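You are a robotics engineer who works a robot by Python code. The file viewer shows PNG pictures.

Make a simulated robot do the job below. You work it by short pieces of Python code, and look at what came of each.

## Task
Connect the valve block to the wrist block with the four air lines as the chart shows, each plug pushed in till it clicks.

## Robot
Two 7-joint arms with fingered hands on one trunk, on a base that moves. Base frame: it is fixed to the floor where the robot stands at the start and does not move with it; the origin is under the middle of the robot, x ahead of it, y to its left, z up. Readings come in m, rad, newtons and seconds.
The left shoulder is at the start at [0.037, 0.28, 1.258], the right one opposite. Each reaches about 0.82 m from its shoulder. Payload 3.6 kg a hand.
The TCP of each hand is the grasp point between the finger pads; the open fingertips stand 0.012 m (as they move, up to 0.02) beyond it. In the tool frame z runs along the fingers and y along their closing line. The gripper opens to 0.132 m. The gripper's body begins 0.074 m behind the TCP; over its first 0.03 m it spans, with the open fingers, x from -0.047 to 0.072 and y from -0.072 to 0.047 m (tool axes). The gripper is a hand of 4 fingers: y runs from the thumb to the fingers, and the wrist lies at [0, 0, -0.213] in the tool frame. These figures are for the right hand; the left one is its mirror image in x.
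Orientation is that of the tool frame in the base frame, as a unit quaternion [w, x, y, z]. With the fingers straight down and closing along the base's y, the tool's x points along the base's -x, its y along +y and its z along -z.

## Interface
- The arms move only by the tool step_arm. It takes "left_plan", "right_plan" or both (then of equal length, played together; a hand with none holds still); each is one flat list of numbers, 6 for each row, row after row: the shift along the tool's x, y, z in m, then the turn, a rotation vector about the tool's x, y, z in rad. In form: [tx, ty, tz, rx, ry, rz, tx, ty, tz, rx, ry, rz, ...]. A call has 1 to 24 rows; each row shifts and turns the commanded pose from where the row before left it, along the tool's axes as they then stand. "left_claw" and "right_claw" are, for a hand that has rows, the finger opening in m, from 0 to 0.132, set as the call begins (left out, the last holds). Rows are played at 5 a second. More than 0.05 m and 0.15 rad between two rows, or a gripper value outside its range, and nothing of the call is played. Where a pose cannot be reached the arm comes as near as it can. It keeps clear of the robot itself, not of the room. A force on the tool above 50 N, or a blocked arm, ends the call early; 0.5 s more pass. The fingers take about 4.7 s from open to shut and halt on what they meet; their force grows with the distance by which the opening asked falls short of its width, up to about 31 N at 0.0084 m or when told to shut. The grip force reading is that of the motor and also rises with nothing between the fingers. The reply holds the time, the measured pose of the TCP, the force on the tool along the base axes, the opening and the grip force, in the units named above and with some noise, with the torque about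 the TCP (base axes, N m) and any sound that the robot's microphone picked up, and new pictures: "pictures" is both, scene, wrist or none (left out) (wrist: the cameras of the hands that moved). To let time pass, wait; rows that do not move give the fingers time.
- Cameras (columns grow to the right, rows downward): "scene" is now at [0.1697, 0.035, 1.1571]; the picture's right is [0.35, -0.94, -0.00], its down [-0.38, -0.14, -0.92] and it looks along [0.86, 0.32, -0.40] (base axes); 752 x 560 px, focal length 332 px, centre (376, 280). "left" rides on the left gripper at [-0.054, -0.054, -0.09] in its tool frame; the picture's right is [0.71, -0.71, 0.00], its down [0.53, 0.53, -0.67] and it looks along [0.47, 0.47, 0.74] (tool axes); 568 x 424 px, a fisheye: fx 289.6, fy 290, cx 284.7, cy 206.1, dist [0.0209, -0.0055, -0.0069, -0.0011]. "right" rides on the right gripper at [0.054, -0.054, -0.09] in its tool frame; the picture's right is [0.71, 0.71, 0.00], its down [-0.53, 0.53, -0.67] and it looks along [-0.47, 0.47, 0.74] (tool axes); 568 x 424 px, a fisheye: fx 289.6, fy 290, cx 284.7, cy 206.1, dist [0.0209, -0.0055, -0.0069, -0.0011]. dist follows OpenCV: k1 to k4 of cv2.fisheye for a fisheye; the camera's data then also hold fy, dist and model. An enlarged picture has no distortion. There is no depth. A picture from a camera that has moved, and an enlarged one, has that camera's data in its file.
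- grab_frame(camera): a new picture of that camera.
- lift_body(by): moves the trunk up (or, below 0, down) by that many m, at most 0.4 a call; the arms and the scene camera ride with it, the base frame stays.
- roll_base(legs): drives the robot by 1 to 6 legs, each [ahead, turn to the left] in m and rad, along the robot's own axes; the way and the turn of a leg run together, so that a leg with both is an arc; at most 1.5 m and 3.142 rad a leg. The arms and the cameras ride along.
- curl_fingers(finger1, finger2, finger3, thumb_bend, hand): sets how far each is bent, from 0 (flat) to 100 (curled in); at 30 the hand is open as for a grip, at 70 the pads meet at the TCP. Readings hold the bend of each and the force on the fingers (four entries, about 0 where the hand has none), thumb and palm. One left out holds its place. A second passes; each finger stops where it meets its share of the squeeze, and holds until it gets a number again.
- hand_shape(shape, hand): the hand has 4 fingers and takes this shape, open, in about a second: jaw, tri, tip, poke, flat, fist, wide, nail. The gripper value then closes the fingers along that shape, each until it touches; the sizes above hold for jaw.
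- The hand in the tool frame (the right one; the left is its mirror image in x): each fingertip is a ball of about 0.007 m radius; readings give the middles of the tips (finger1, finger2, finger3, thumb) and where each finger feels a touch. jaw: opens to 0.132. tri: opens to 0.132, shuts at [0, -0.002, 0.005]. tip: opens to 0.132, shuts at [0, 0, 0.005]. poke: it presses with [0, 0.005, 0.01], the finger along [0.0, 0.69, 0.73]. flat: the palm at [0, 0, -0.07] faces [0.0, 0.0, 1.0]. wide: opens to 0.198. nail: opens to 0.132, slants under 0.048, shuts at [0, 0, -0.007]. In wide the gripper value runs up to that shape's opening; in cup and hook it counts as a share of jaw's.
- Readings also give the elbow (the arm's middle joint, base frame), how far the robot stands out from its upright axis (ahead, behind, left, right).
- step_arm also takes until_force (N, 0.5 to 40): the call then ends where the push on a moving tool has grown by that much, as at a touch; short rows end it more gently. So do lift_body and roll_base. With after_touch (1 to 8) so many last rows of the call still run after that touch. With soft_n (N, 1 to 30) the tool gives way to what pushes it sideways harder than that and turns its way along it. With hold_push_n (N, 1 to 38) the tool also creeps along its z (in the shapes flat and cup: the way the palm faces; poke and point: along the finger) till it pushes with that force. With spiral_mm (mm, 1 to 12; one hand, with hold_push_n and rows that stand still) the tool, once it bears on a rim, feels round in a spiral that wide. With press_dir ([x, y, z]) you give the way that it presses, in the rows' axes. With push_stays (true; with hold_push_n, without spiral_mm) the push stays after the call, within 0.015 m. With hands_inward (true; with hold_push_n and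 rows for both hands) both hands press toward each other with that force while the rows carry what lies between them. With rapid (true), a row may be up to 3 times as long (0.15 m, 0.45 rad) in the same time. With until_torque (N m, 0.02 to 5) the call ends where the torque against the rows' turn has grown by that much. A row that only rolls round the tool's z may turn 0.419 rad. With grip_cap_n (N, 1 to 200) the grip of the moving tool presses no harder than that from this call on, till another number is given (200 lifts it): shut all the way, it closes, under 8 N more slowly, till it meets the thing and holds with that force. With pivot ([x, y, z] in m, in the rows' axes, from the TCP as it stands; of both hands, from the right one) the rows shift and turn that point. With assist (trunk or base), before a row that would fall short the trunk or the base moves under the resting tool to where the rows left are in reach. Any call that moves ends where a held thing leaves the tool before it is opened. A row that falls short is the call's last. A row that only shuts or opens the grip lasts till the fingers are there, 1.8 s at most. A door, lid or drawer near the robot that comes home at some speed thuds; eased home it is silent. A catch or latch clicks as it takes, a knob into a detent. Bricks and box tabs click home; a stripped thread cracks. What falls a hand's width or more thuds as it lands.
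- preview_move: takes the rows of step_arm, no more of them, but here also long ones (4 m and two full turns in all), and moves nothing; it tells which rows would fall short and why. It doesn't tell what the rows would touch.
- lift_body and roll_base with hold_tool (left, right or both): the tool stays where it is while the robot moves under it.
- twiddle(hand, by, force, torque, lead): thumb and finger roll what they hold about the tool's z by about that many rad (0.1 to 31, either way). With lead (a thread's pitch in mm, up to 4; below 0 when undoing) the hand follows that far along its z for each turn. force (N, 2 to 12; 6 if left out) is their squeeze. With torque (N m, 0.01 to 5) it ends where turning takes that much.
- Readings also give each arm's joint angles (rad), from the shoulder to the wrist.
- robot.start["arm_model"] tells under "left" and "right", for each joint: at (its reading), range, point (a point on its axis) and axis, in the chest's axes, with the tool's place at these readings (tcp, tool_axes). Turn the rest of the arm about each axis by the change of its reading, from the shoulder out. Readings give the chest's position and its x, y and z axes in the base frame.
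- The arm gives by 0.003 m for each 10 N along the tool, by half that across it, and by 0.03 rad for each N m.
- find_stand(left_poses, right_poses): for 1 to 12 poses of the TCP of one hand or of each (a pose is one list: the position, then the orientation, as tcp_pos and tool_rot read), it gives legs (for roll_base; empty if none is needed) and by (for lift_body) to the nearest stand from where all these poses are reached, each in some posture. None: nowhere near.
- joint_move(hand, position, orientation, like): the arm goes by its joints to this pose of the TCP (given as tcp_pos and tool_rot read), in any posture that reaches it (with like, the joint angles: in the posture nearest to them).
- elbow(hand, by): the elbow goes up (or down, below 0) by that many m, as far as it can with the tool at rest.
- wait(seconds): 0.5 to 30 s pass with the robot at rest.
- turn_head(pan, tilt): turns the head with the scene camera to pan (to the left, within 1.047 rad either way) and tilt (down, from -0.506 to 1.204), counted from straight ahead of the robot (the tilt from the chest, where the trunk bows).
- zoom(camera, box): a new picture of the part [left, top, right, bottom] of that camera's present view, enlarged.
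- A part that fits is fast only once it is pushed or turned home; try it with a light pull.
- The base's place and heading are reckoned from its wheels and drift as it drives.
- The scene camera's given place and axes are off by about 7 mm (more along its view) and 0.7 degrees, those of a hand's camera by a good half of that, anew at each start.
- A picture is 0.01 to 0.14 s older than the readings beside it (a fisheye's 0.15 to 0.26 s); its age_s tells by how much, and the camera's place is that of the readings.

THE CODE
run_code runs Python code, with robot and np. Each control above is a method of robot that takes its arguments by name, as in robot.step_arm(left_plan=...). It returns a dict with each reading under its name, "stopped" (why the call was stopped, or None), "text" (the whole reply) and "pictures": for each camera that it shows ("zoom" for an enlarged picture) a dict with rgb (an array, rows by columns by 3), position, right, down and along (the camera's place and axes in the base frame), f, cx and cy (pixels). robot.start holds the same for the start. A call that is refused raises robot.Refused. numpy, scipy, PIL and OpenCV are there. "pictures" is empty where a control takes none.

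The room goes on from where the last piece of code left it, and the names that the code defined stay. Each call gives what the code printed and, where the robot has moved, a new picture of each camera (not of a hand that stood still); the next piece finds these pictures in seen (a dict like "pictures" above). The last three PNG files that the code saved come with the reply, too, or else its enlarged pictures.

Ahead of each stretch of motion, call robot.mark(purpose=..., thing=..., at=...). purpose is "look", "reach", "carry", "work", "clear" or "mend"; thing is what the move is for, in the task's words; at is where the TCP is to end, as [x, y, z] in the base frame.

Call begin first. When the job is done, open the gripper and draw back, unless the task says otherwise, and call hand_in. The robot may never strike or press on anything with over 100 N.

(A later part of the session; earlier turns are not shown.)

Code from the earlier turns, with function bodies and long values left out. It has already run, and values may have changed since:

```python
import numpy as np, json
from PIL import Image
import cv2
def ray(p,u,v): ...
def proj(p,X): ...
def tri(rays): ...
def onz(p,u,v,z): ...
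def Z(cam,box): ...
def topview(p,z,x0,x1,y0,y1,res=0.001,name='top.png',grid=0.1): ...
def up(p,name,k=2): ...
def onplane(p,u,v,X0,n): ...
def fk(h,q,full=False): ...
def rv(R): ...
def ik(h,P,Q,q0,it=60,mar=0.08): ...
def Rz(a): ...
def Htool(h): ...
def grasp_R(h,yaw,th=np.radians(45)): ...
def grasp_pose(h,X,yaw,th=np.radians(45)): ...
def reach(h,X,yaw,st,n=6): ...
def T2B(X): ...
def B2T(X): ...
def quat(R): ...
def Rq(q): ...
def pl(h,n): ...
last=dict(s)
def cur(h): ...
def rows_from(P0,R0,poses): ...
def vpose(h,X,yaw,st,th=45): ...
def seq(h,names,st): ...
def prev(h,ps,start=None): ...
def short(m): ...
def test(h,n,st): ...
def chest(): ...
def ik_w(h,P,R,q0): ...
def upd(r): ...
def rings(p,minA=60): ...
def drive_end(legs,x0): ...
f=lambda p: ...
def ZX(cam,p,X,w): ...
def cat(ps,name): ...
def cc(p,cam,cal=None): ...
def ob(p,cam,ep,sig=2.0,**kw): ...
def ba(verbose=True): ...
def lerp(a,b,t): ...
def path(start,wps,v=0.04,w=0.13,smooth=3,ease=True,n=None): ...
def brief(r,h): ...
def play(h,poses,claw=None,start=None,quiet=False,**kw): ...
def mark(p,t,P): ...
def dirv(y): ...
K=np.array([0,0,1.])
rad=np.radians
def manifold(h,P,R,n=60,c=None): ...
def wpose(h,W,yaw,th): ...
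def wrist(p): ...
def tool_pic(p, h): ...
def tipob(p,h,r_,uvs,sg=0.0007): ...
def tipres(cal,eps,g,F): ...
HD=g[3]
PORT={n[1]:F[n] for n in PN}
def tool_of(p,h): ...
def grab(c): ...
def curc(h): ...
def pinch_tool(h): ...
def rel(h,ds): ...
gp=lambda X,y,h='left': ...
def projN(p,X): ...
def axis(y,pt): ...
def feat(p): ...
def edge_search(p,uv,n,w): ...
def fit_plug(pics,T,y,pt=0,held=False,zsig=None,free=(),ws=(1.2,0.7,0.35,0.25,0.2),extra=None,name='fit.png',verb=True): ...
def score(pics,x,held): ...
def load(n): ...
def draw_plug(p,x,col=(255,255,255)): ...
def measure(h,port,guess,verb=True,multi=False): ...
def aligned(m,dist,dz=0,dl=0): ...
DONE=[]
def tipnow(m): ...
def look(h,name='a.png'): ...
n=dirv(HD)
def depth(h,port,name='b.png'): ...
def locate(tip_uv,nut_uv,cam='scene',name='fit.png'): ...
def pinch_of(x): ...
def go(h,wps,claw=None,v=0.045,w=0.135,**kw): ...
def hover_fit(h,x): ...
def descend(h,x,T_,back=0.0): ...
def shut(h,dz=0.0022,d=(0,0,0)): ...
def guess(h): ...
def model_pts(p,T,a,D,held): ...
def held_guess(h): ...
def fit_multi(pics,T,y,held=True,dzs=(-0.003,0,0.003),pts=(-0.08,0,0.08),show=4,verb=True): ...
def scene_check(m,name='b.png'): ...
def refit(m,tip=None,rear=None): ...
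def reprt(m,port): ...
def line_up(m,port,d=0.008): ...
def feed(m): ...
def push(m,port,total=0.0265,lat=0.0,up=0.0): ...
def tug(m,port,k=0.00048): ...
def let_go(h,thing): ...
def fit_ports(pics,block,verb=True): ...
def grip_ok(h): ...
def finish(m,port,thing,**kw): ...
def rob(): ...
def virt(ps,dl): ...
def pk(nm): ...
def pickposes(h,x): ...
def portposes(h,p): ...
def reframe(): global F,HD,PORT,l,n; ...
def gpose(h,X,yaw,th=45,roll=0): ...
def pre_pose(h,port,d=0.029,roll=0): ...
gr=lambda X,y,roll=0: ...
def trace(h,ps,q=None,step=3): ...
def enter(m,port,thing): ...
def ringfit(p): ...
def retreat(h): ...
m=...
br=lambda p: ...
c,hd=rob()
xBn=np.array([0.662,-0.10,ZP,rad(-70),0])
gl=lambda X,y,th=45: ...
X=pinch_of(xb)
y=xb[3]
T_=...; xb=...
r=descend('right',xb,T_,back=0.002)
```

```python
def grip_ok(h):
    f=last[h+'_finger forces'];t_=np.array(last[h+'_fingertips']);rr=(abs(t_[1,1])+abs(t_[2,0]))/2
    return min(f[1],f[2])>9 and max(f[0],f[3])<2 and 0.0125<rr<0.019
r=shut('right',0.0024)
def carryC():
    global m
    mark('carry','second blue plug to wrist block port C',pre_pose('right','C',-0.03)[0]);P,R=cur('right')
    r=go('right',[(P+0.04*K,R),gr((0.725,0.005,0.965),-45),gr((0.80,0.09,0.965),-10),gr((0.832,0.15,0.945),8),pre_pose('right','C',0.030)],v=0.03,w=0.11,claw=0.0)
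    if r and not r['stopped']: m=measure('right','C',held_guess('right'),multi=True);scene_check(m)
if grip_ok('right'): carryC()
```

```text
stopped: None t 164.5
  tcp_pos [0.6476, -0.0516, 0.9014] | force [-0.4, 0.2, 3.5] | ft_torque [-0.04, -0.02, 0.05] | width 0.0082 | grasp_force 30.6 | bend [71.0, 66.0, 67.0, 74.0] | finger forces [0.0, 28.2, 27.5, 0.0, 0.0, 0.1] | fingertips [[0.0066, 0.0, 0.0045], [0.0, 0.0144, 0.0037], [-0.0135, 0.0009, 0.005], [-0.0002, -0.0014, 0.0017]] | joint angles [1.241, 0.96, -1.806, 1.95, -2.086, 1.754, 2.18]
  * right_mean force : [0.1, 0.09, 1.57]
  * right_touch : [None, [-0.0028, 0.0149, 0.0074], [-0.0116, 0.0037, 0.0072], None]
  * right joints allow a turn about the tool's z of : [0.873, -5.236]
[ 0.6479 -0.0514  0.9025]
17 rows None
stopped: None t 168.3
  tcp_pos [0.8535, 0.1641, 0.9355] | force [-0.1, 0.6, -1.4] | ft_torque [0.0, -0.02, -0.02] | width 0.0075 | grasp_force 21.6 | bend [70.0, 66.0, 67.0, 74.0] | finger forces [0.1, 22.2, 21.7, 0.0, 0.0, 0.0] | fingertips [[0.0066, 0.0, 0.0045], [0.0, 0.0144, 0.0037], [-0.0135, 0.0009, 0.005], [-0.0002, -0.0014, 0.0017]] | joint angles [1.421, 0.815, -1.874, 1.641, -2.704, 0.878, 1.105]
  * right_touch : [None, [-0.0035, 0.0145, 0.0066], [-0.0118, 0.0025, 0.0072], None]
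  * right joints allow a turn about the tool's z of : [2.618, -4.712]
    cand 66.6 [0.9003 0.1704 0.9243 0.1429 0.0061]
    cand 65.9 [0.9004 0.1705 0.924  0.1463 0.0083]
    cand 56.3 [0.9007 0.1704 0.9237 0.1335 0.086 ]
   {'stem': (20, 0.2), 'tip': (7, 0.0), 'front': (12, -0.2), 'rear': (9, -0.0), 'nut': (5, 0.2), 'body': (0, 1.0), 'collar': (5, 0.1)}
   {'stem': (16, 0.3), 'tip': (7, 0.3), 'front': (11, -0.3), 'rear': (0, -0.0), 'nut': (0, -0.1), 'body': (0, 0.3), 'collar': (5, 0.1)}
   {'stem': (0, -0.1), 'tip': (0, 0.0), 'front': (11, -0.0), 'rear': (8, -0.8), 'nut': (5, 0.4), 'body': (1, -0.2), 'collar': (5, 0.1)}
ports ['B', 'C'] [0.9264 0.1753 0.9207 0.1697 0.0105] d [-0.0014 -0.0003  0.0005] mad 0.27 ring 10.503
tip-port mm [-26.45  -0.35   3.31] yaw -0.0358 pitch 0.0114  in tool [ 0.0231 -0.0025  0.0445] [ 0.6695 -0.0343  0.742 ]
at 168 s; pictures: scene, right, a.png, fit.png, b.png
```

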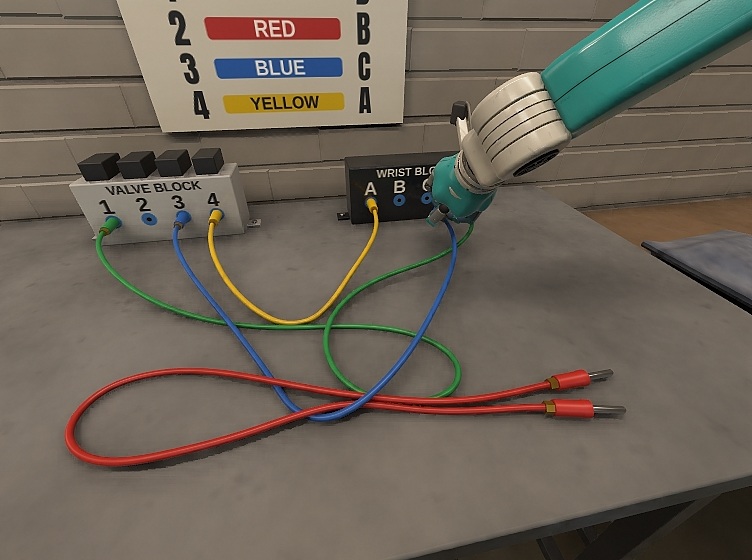

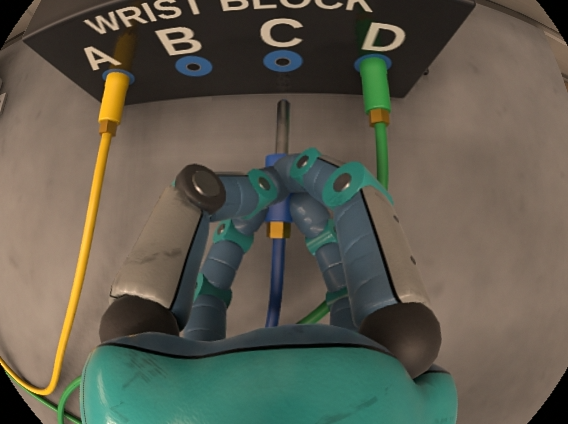

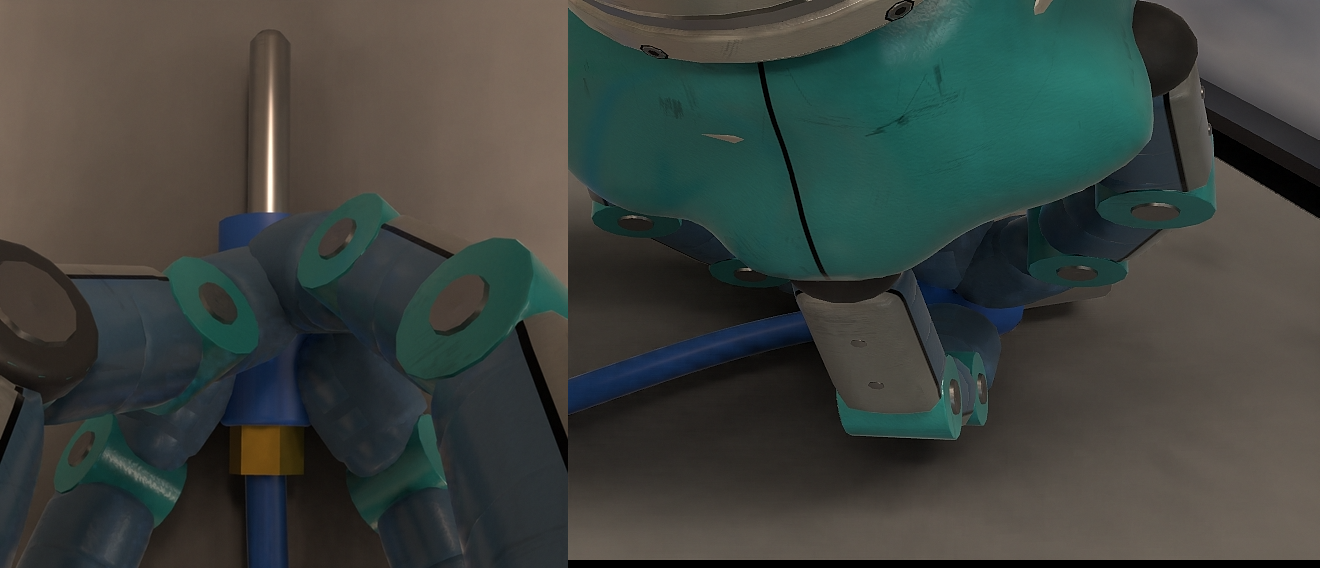

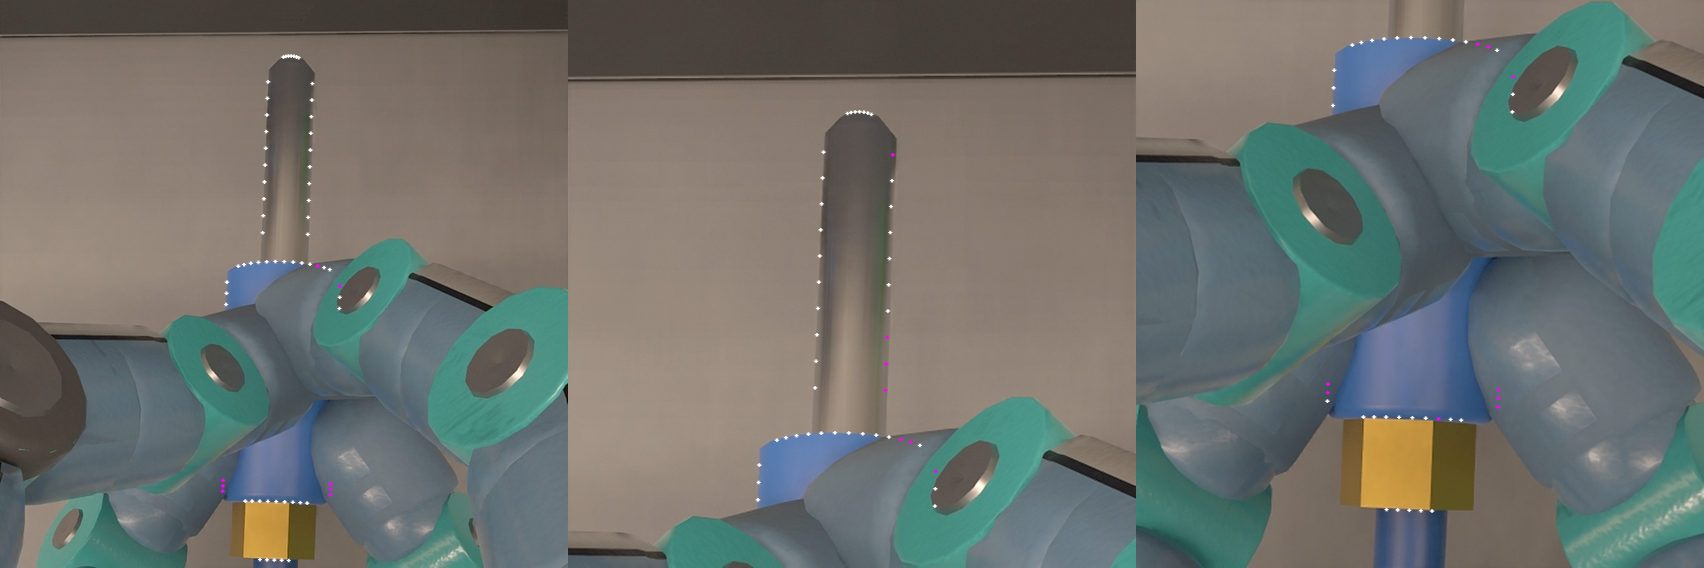

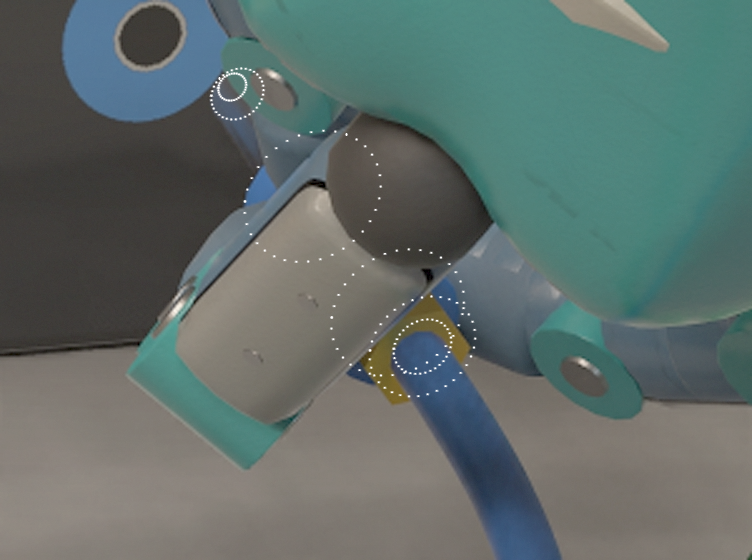

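```python
r=enter(m,'C','push second blue plug into port C')
```

```text
None
ports ['B', 'C'] [0.9265 0.1756 0.9212 0.1702 0.0105] d [-0.0013  0.0001  0.001 ] mad 0.16 ring 10.537
tip-port mm [-9.29 -1.1  -0.77] -0.0023110028501266144 -0.000952924050872139
stopped: None t 172.1
  tcp_pos [0.8891, 0.1699, 0.9311] | force [-3.7, -0.8, 0.5] | ft_torque [0.0, -0.02, 0.0] | width 0.0083 | grasp_force 31.6 | bend [71.0, 66.0, 67.0, 74.0] | finger forces [0.0, 28.3, 26.5, 0.1, 0.0, 0.1] | fingertips [[0.0066, 0.0, 0.0045], [0.0, 0.0144, 0.0037], [-0.0135, 0.0009, 0.005], [-0.0002, -0.0014, 0.0017]] | joint angles [1.433, 0.761, -1.901, 1.45, -2.621, 0.709, 1.004]
  * right_touch : [None, [-0.0033, 0.0137, 0.0071], [-0.0116, 0.003, 0.0078], None]
  * right joints allow a turn about the tool's z of : [2.967, -4.712]
[11.   0.  -0.3]
at 172 s; pictures: scene, right, b.png, a.png
```

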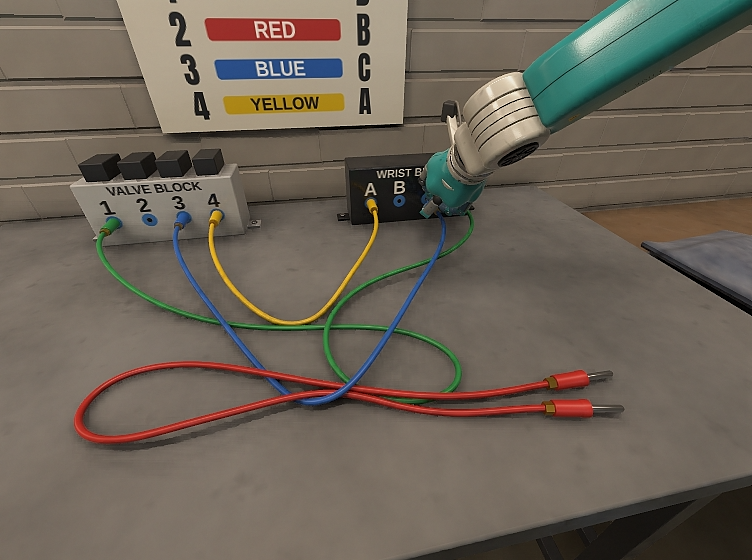

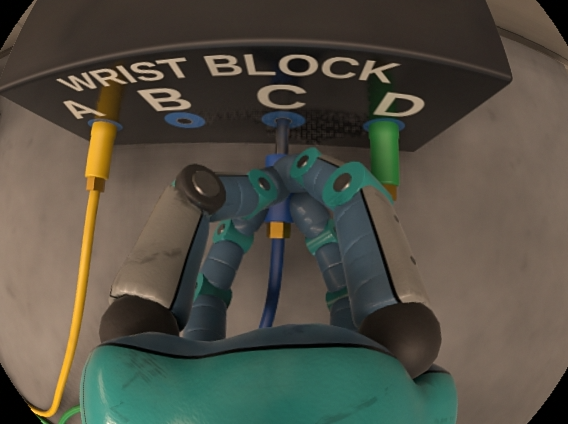

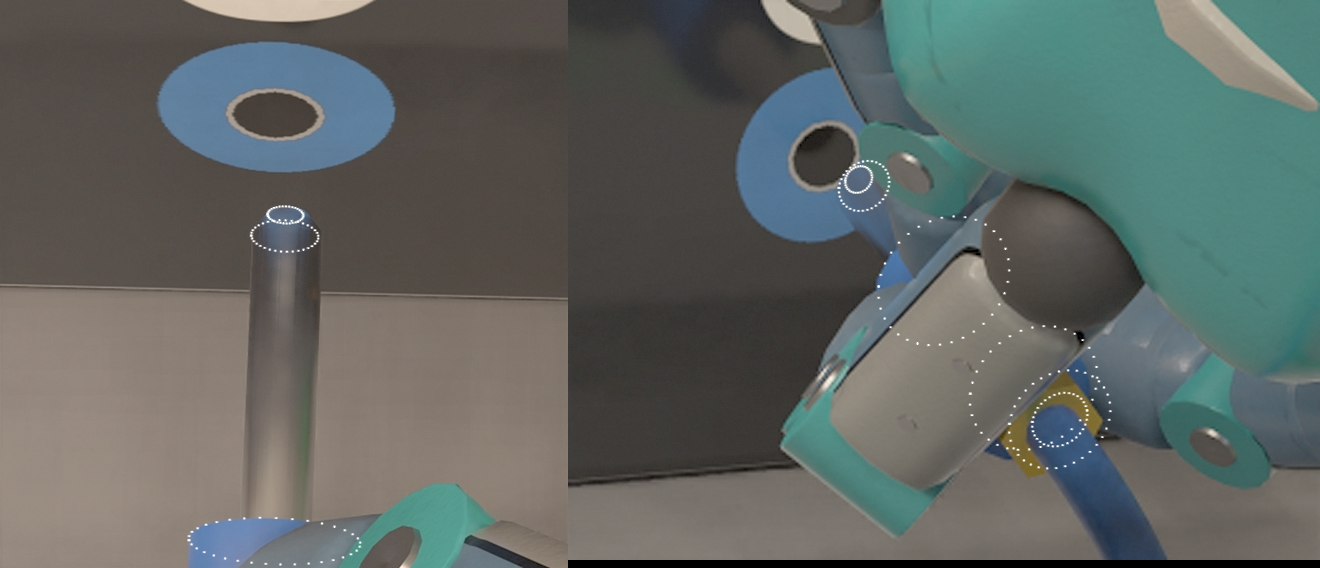

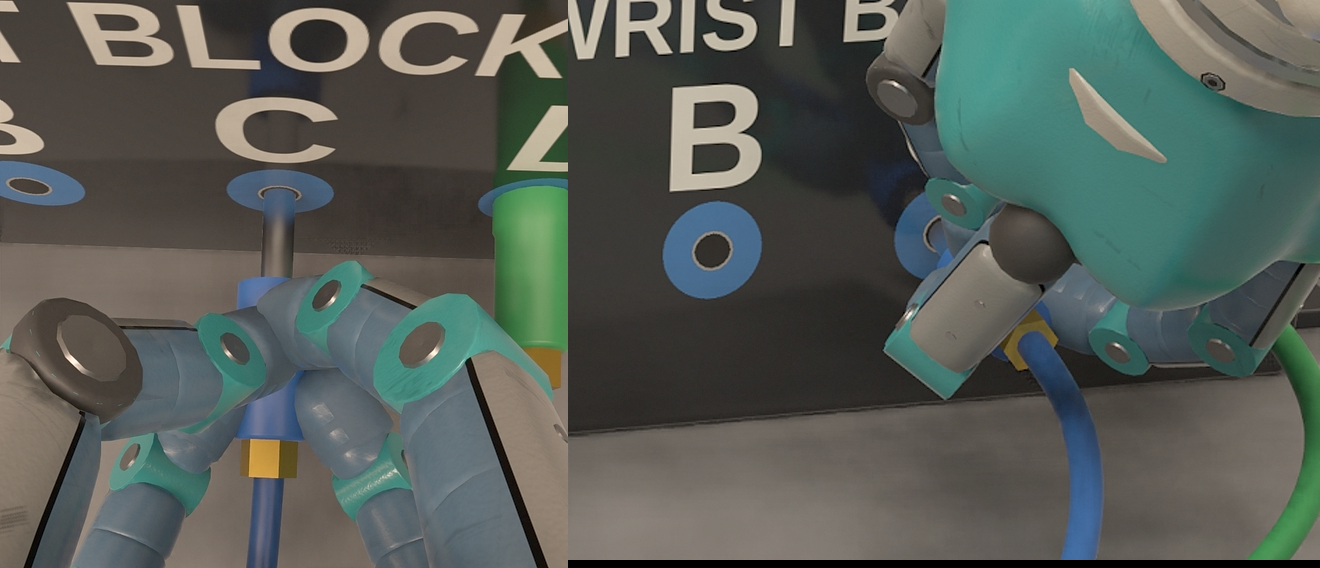

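```python
def push(m,port,total=0.028,lat=0.0,up=0.0):
    h=m['h'];n=dirv(HD);l=np.cross(K,n)
    ds=np.r_[np.arange(0.003,0.0121,0.003),np.linspace(0.014,total,9),total,total]
    r=play(h,rel(h,[n*d+(l*lat+K*up)*d/total for d in ds]),until_force=28);print(tipnow(m));depth(h,port);return r
r=push(m,'C')
if 'snap' in str(r.get('heard')):
    print(tug(m,'C',k=0.00058))
W=cc(grab('right'),'right');cat([br(ZX('right',W,PORT[k]-0.015*n,90)) for k in 'ACD'],'a.png')
```

```text
stopped: None t 175.3
  tcp_pos [0.9088, 0.1729, 0.932] | force [-18.5, -4.5, 1.5] | ft_torque [-0.03, 0.14, -0.06] | width 0.0084 | grasp_force 30.4 | bend [71.0, 65.0, 67.0, 74.0] | finger forces [0.1, 30.2, 25.7, 0.1, 0.0, 0.0] | fingertips [[0.0059, 0.0003, 0.0041], [0.0005, 0.0159, 0.0041], [-0.0122, 0.0002, 0.0037], [-0.0002, -0.0014, 0.0017]] | joint angles [1.44, 0.714, -1.908, 1.328, -2.527, 0.637, 0.922]
  * right_mean force : [-19.11, -4.13, 2.31]
  * right_touch : [None, [-0.0022, 0.0135, 0.0075], [-0.0124, 0.0037, 0.0077], None]
  * right joints allow a turn about the tool's z of : [2.967, -4.712]
  * heard : snap
[30.   0.4 -1.2]
stopped: None t 176.8
  tcp_pos [0.9075, 0.1719, 0.933] | force [4.9, 2.3, -0.7] | ft_torque [0.04, -0.06, 0.04] | width 0.0084 | grasp_force 31.0 | bend [71.0, 65.0, 67.0, 74.0] | finger forces [0.0, 32.8, 29.7, 0.0, 0.0, 0.0] | fingertips [[0.0059, 0.0003, 0.0041], [0.0005, 0.0159, 0.0041], [-0.0122, 0.0002, 0.0037], [0.0004, -0.0016, 0.0009]] | joint angles [1.428, 0.73, -1.888, 1.363, -2.583, 0.667, 0.953]
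  * right_mean force : [5.04, 2.25, -1.03]
  * right_touch : [None, [-0.0028, 0.0142, 0.0062], [-0.0122, 0.004, 0.0081], None]
  * right joints allow a turn about the tool's z of : [2.967, -4.712]
pull 5.352341512927452 moved -0.001452881661643822
True
at 177 s; pictures: scene, right, b.png, a.png
```

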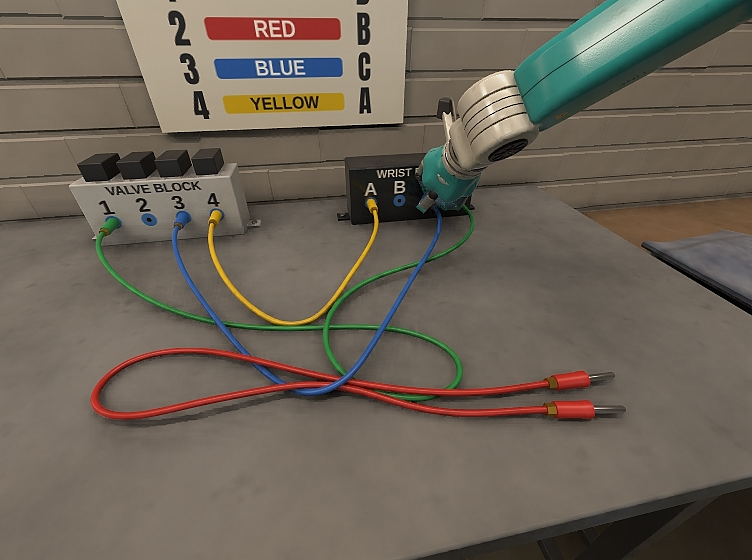

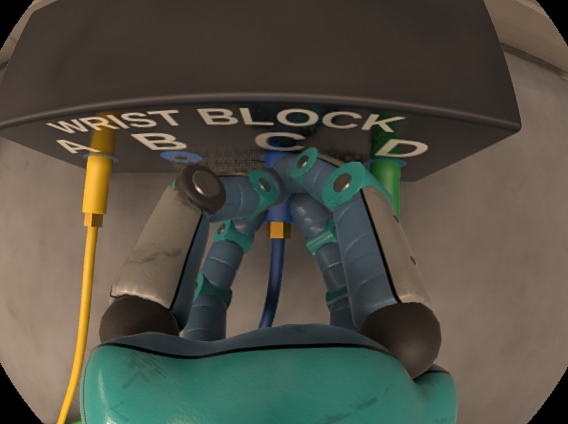

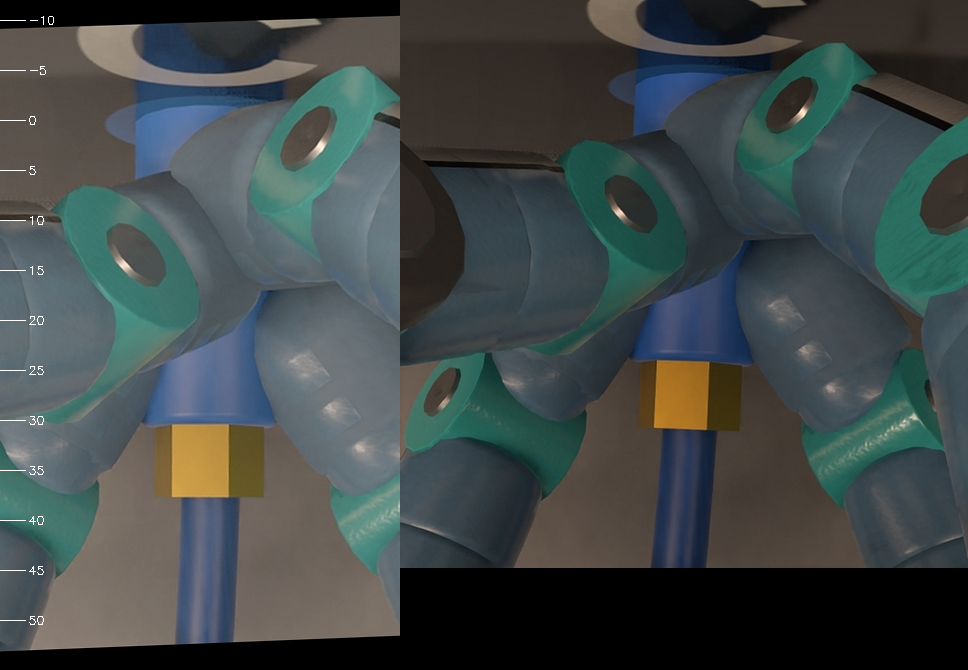

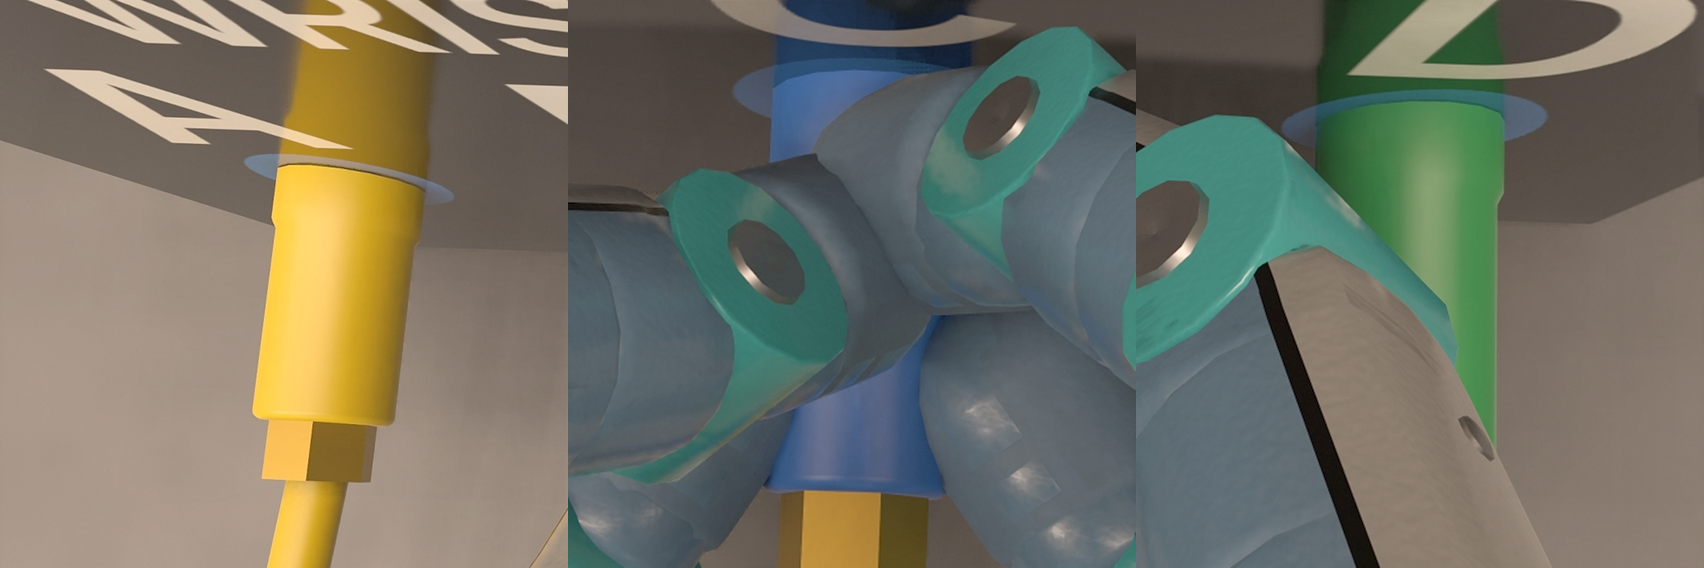

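```python
let_go('right','blue plug in port C');DONE.append('C')
xRf=locate((614,375),(552,383),name='a.png');xRn=locate((625,408),(551,409),name='b.png')
S=cc(grab('scene'),'scene');p=cc(Z('scene',[440,320,660,480]),'scene')
im=topview(p,0.886,0.49,0.62,0.03,0.21,res=0.0002,name=None,grid=0.02)
def px(X): return (int((0.21-X[1])/0.0002),int((0.62-X[0])/0.0002))
for x_,col in((xRf,(255,255,0)),(xRn,(0,255,255))):
    X=pinch_of(x_)-0.002*dirv(x_[3]);a=dirv(x_[3]);b=np.cross(K,a)
    for sg in(1,-1):
        for back,lat,r_ in((0.0015,0.016,0.0072),(0.018,0.0235,0.0085)): cv2.circle(im,px(X-back*a+sg*lat*b),int(r_/0.0002),col,1)
Image.fromarray(im).save('top.png')
```

```text
stopped: None t 178.1
  tcp_pos [0.9036, 0.172, 0.9316] | force [-0.1, 0.1, 0.9] | ft_torque [0.0, -0.01, 0.0] | width 0.0001 | grasp_force 0.0 | bend [68.0, 59.0, 59.0, 69.0] | finger forces [0.0, 0.0, 0.0, 0.1, 0.0, 0.0] | fingertips [[0.0087, -0.0013, 0.0051], [-0.0008, 0.0259, 0.0048], [-0.025, -0.0001, 0.0048], [0.0003, -0.0074, 0.0056]] | joint angles [1.429, 0.735, -1.89, 1.375, -2.578, 0.672, 0.953]
  * right_mean force : [1.69, 0.88, -0.17]
   {'stem': (19, -0.6), 'tip': (7, -0.3), 'front': (13, 0.2), 'rear': (8, 0.0), 'nut': (5, 0.0), 'collar': (6, 0.1), 'body': (14, -0.1)}
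plug [ 0.5689  0.0483  0.8882 -1.442   0.0049] yaw deg -82.62206784218934
   {'stem': (19, -0.7), 'tip': (7, -0.4), 'front': (13, 0.3), 'rear': (6, -0.0), 'nut': (5, -0.0), 'collar': (6, 0.5), 'body': (14, 0.3)}
plug [ 0.5334  0.0603  0.8881 -1.584   0.002 ] yaw deg -90.75673692104868
at 178 s; pictures: scene, right, a.png, b.png, top.png
```

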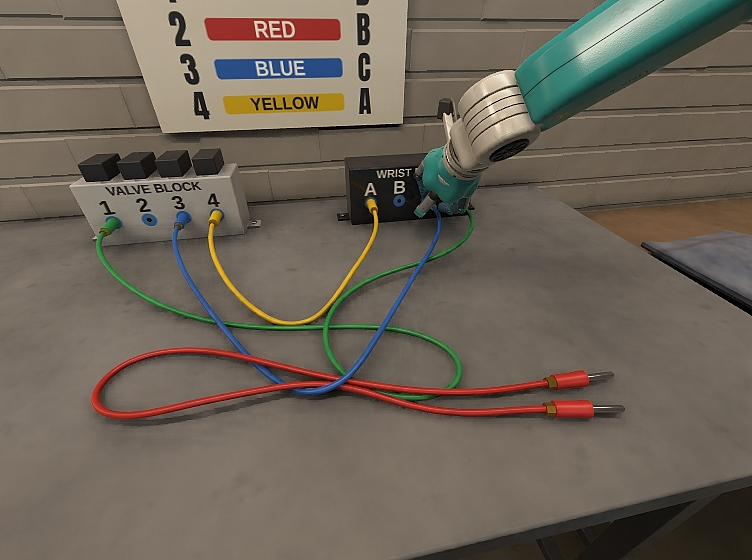

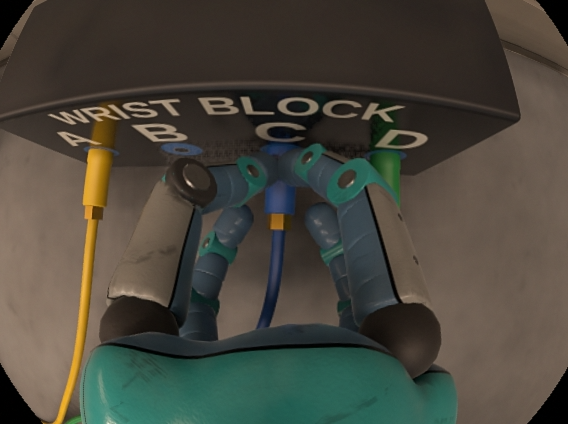

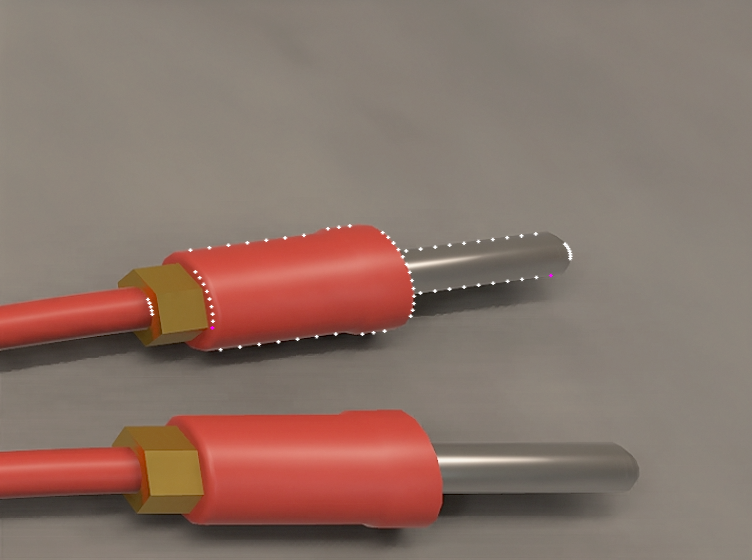

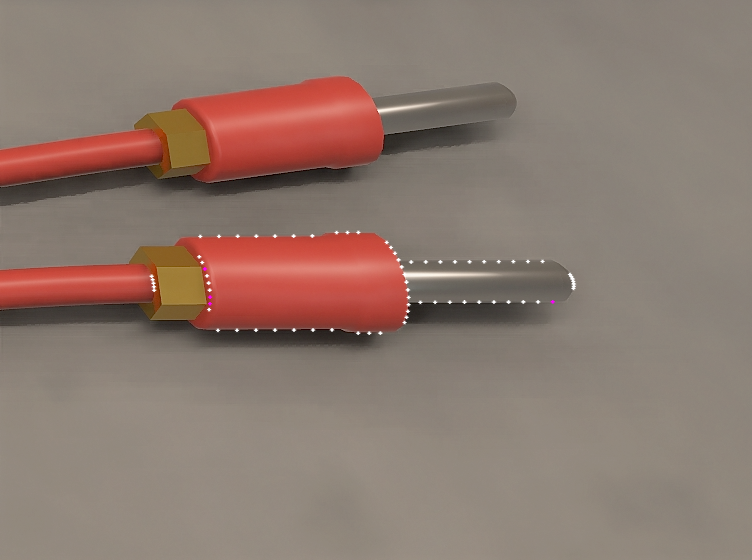

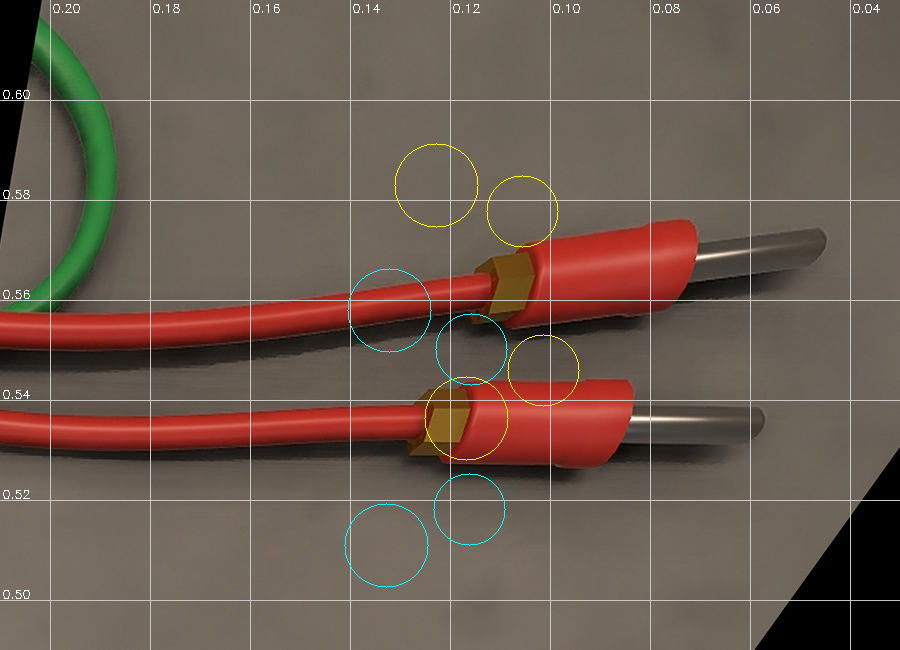

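```python
y=xRf[3];a_=dirv(y);b_=np.cross(K,a_);X=pinch_of(xRf);Xs=X+0.004*a_+0.0005*b_
wl=[gl((0.68,0.38,1.01),-40,40),gl((0.60,0.15,0.96),-75,26),gpose('left',Xs+0.03*K,y,20)]
wr=retreat('right')+[gpose('right',(0.77,-0.10,1.0),rad(-20),40)]
pl_=path(cur('left'),wl,v=0.042,w=0.12);pr_=path(cur('right'),wr,v=0.04,w=0.12);print(len(pl_),len(pr_));pr_+=[pr_[-1]]*(len(pl_)-len(pr_))
more=[gpose('left',Xs+0.004*K,y,20),gpose('left',Xs+0.004*K+0.017*b_,y,20),gpose('left',X+0.012*b_,y,45),gpose('left',X+0.012*b_+0.05*K,y,45),gl((0.72,0.3,0.99),-30),pre_pose('left','2'),pre_pose('left','2',-0.042)]
r=robot.preview_move(left_plan=rows_from(*cur('left'),pl_+more),right_plan=rows_from(*cur('right'),pr_+[pr_[-1]]*len(more)));print(r['text'])
if not any('fall short' in k and v for k,v in r.items()):
    mark('reach','red air line plug',gpose('left',X,y)[0])
    r=upd(robot.step_arm(left_plan=rows_from(*cur('left'),pl_),right_plan=rows_from(*cur('right'),pr_),left_claw=0.032,right_claw=0.040));brief(r,'left')
    print(cur('left')[0]-wl[-1][0]);xr,T_=hover_fit('left',xRf)
```

```text
17 10
left hand would fall short: row 16, 17, 18, 19, 20 (row 16: the arm would meet the robot's body; short by 0.027 m and 0.052 rad; another posture of the arm reaches the last pose; with assist the robot looks for a place from which the rows are in reach)
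left fingertips at the last pose, as now bent (base frame): [[0.859, 0.638, 0.947], [0.834, 0.634, 0.918], [0.841, 0.597, 0.919], [0.865, 0.601, 0.947]]
right fingertips at the last pose, as now bent (base frame): [[0.784, -0.111, 1.014], [0.761, -0.116, 0.999], [0.774, -0.082, 0.999], [0.787, -0.099, 1.014]]
at 178 s; pictures: scene
```

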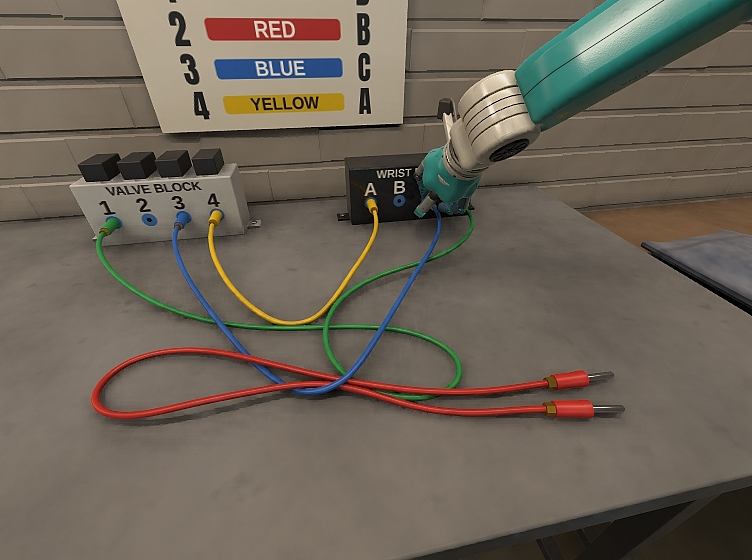

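```python
for dl in(0,-6,-10):
    for th in(22,28,34,45):
        a=[gl((0.68,0.38,1.01),-40,40),gl((0.62,0.18,0.96),-75,th+3),gpose('left',Xs+0.03*K,y,th),gpose('left',Xs+0.004*K,y,th),gpose('left',Xs+0.004*K+0.017*b_,y,th),gpose('left',X+0.012*b_,y,45),gpose('left',X+0.012*b_+0.05*K,y,45)]
        print(dl,th,short(prev('left',virt(a,rad(dl)))))
for dl in(-6,-10):
    a=retreat('right')[1:]+virt([gr((0.7,0.08,0.97),-50)]+pickposes('right',xRn)+[gr((0.7,0.12,0.96),-40)]+portposes('right','B'),rad(dl))
    print(dl,'right',short(prev('right',a)),ik_w('right',*a[-2],last['right_joint angles']))
```

```text
0 22 row 3, 4, 5, 6 (row 3: the arm would meet the robot's body; short by 0.04 m and 0.052 rad
0 28 row 3, 4, 5 (row 3: the arm would meet the robot's body; short by 0.012 m and 0.017 rad
0 34 ok
0 45 ok
-6 22 ok
-6 28 ok
-6 34 ok
-6 45 ok
-10 22 ok
-10 28 ok
-10 34 ok
-10 45 ok
-6 right ok (array([ 1.4686,  0.3886, -1.8829,  1.0218, -2.3782,  0.6432,  0.7984]), np.float64(9.381350680594967e-05))
-10 right ok (array([ 1.4734,  0.2558, -1.8853,  0.8555, -2.2675,  0.581 ,  0.6654]), np.float64(5.256172767124291e-05))
at 178 s; pictures: scene
```

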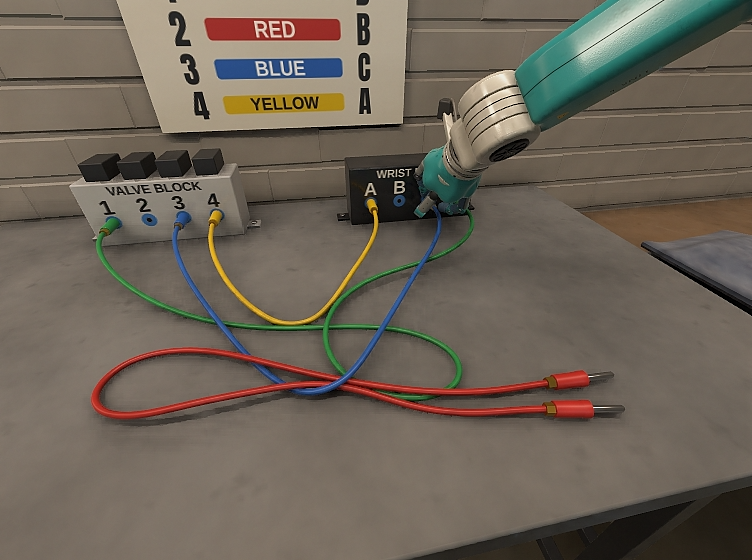

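```python
wr=retreat('right')+[gpose('right',(0.80,-0.02,1.0),rad(-12),40)]
mark('clear','blue plug in port C',wr[-1][0]);r=go('right',wr,claw=0.040)
mark('reach','red air line plug',gpose('left',X,y)[0])
r=upd(robot.roll_base(legs=[[0,float(rad(-7.5))]]));print(r['stopped'],r['robot x, y, heading'])
mvx=reframe()
def relocate(x,name):
    S=cc(grab('scene'),'scene');return locate(tuple(proj(S,x[:3])),tuple(proj(S,x[:3]-0.0635*dirv(x[3]))),name=name)
xRf=relocate(mvx(xRf),'a.png');xRn=relocate(mvx(xRn),'b.png')
y=xRf[3];a_=dirv(y);b_=np.cross(K,a_);X=pinch_of(xRf);Xs=X+0.002*a_+0.0015*b_
for th in(18,22):
    wl=[gl((0.68,0.36,1.01),-45,40),gl((0.61,0.16,0.96),-75,th+5),gpose('left',Xs+0.028*K,y,th)]
    more=[gpose('left',Xs+0.004*K,y,th),gpose('left',Xs+0.002*K+0.017*b_,y,th),gpose('left',X+0.012*b_,y,45),gpose('left',X+0.012*b_+0.05*K,y,45),gl((0.72,0.3,0.99),-30),pre_pose('left','2'),pre_pose('left','2',-0.042)]
    pl_=path(cur('left'),wl,v=0.042,w=0.12);print(th,len(pl_),prev('left',pl_+more))
```

```text
7 rows None
stopped: None t 180.0
  tcp_pos [0.8072, -0.0215, 1.0131] | force [0.2, -1.1, 0.1] | ft_torque [-0.01, -0.01, -0.02] | width 0.0396 | grasp_force 0.1 | bend [58.0, 58.0, 58.0, 58.0] | finger forces [0.0, 0.1, 0.1, 0.1, 0.0, 0.0] | fingertips [[0.0277, -0.0003, 0.0047], [0.0, 0.0273, 0.0053], [-0.0264, -0.0004, 0.0044], [-0.0003, -0.0263, 0.0058]] | joint angles [1.595, 1.312, -1.951, 1.991, -2.367, 1.0, 1.042]
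  * right joints allow a turn about the tool's z of : [2.967, -4.363]
None [0.2053, 0.2605, 0.076]
['2', 'B'] shift [ 0.0004 -0.0019 -0.0023 -0.0005] res [-0.1 -0.   0.1 -0.1 -0.5 -0.1]
   {'stem': (19, -0.7), 'tip': (7, -0.4), 'front': (13, 0.1), 'rear': (6, 0.1), 'nut': (5, -0.2), 'collar': (5, -0.1), 'body': (14, -0.1)}
plug [ 0.5684  0.0471  0.8882 -1.4432  0.0047] yaw deg -82.69043680572415
   {'stem': (18, -0.9), 'tip': (7, -0.2), 'front': (13, 0.2), 'rear': (4, -1.9), 'nut': (5, 0.1), 'collar': (6, 0.3), 'body': (14, 0.3)}
plug [ 0.533   0.0591  0.8881 -1.5856  0.0013] yaw deg -90.84651006382275
18 16 row 16, 17, 18 (row 16: the arm would meet the robot's body; short by 0.004 m and 0.0 rad; another posture of the arm reaches the last pose; with assist the robot looks for a place from which the rows are in reach)
22 16 None
at 181 s; pictures: scene, right, left, a.png, b.png
```

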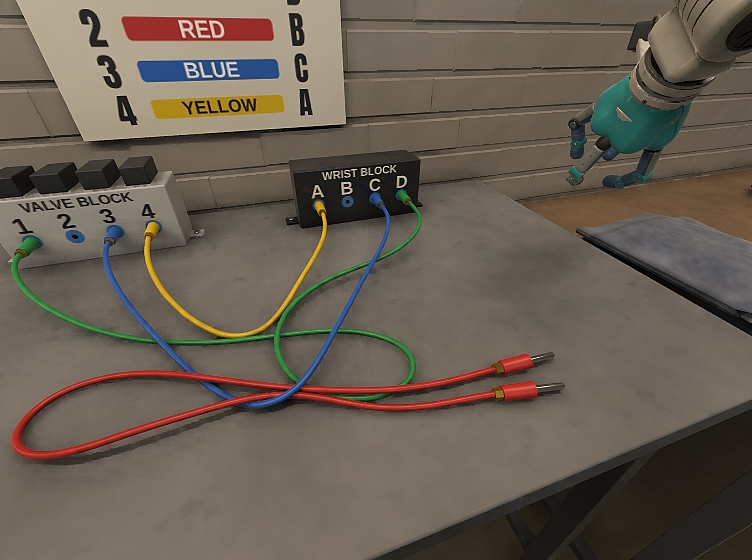

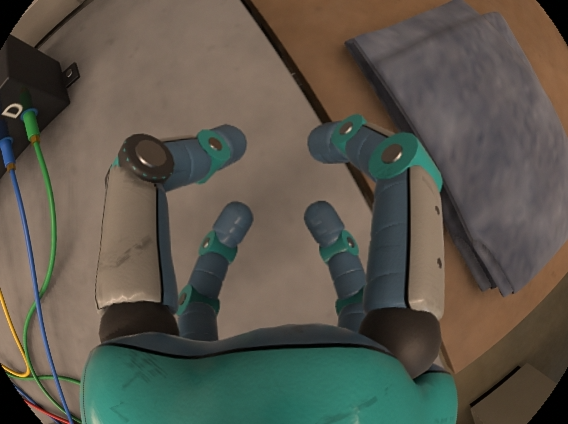

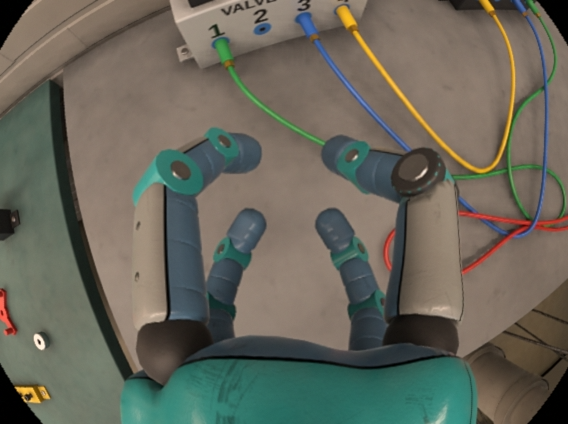

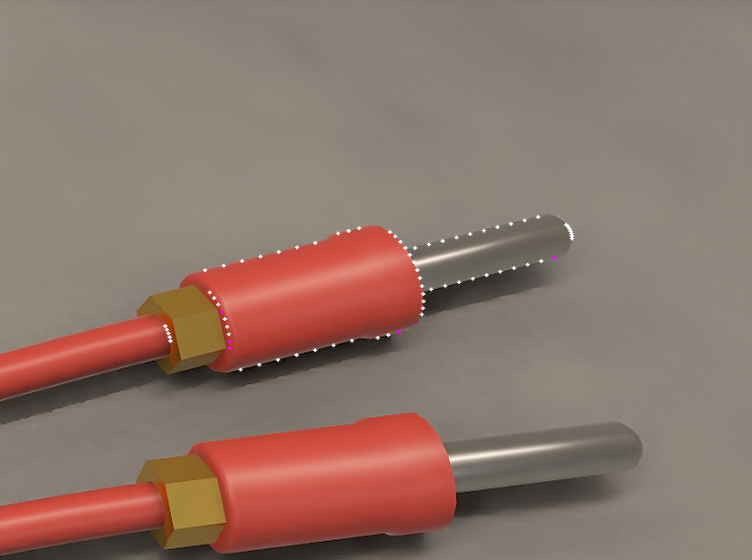

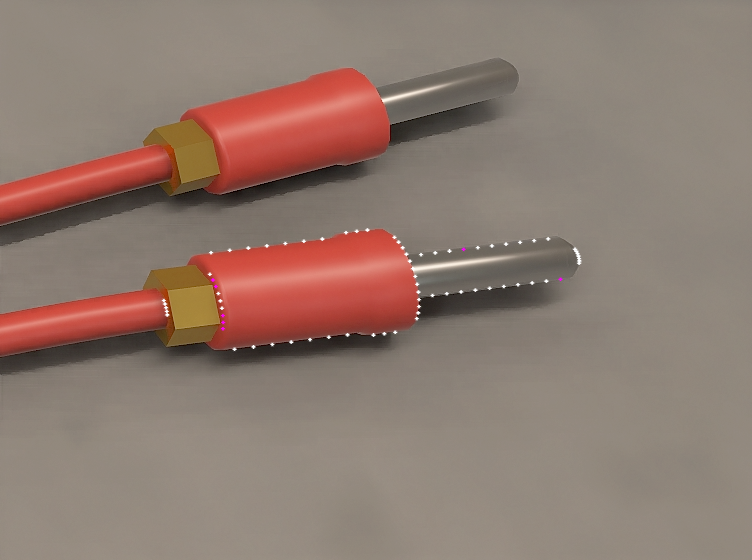

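```python
r=play('left',pl_,claw=0.032);print(cur('left')[0]-wl[-1][0]);xr,T_=hover_fit('left',xRf)
S=cc(grab('scene'),'scene');up(ZX('scene',S,X+0.02*K,150),'a.png',1)
```

```text
stopped: None t 184.9
  tcp_pos [0.5665, 0.0865, 0.9258] | force [-0.1, 0.5, -0.2] | ft_torque [0.03, -0.01, 0.01] | width 0.0326 | grasp_force 0.0 | bend [61.0, 61.0, 60.0, 60.0] | finger forces [0.0, 0.0, 0.0, 0.0, 0.1, 0.0] | fingertips [[-0.0221, 0.0004, 0.0044], [-0.0001, 0.0231, 0.0052], [0.0228, -0.0007, 0.0043], [0.0003, -0.0231, 0.0053]] | joint angles [1.478, -0.054, -1.525, 1.26, -1.737, 0.935, -0.675]
  * left joints allow a turn about the tool's z of : [2.269, -3.84]
[ 0.0015  0.0006 -0.0001]
   {'stem': (20, 0.3), 'tip': (6, 0.3), 'front': (9, -0.5), 'rear': (9, -0.5), 'nut': (5, 0.8), 'collar': (5, 0.1), 'body': (14, -0.0)}
plug [ 0.5685  0.045   0.886  -1.4326  0.0064] moved by [ 0.0001 -0.0021 -0.0022  0.0106]
at 185 s; pictures: scene, left, fit.png, a.png
```

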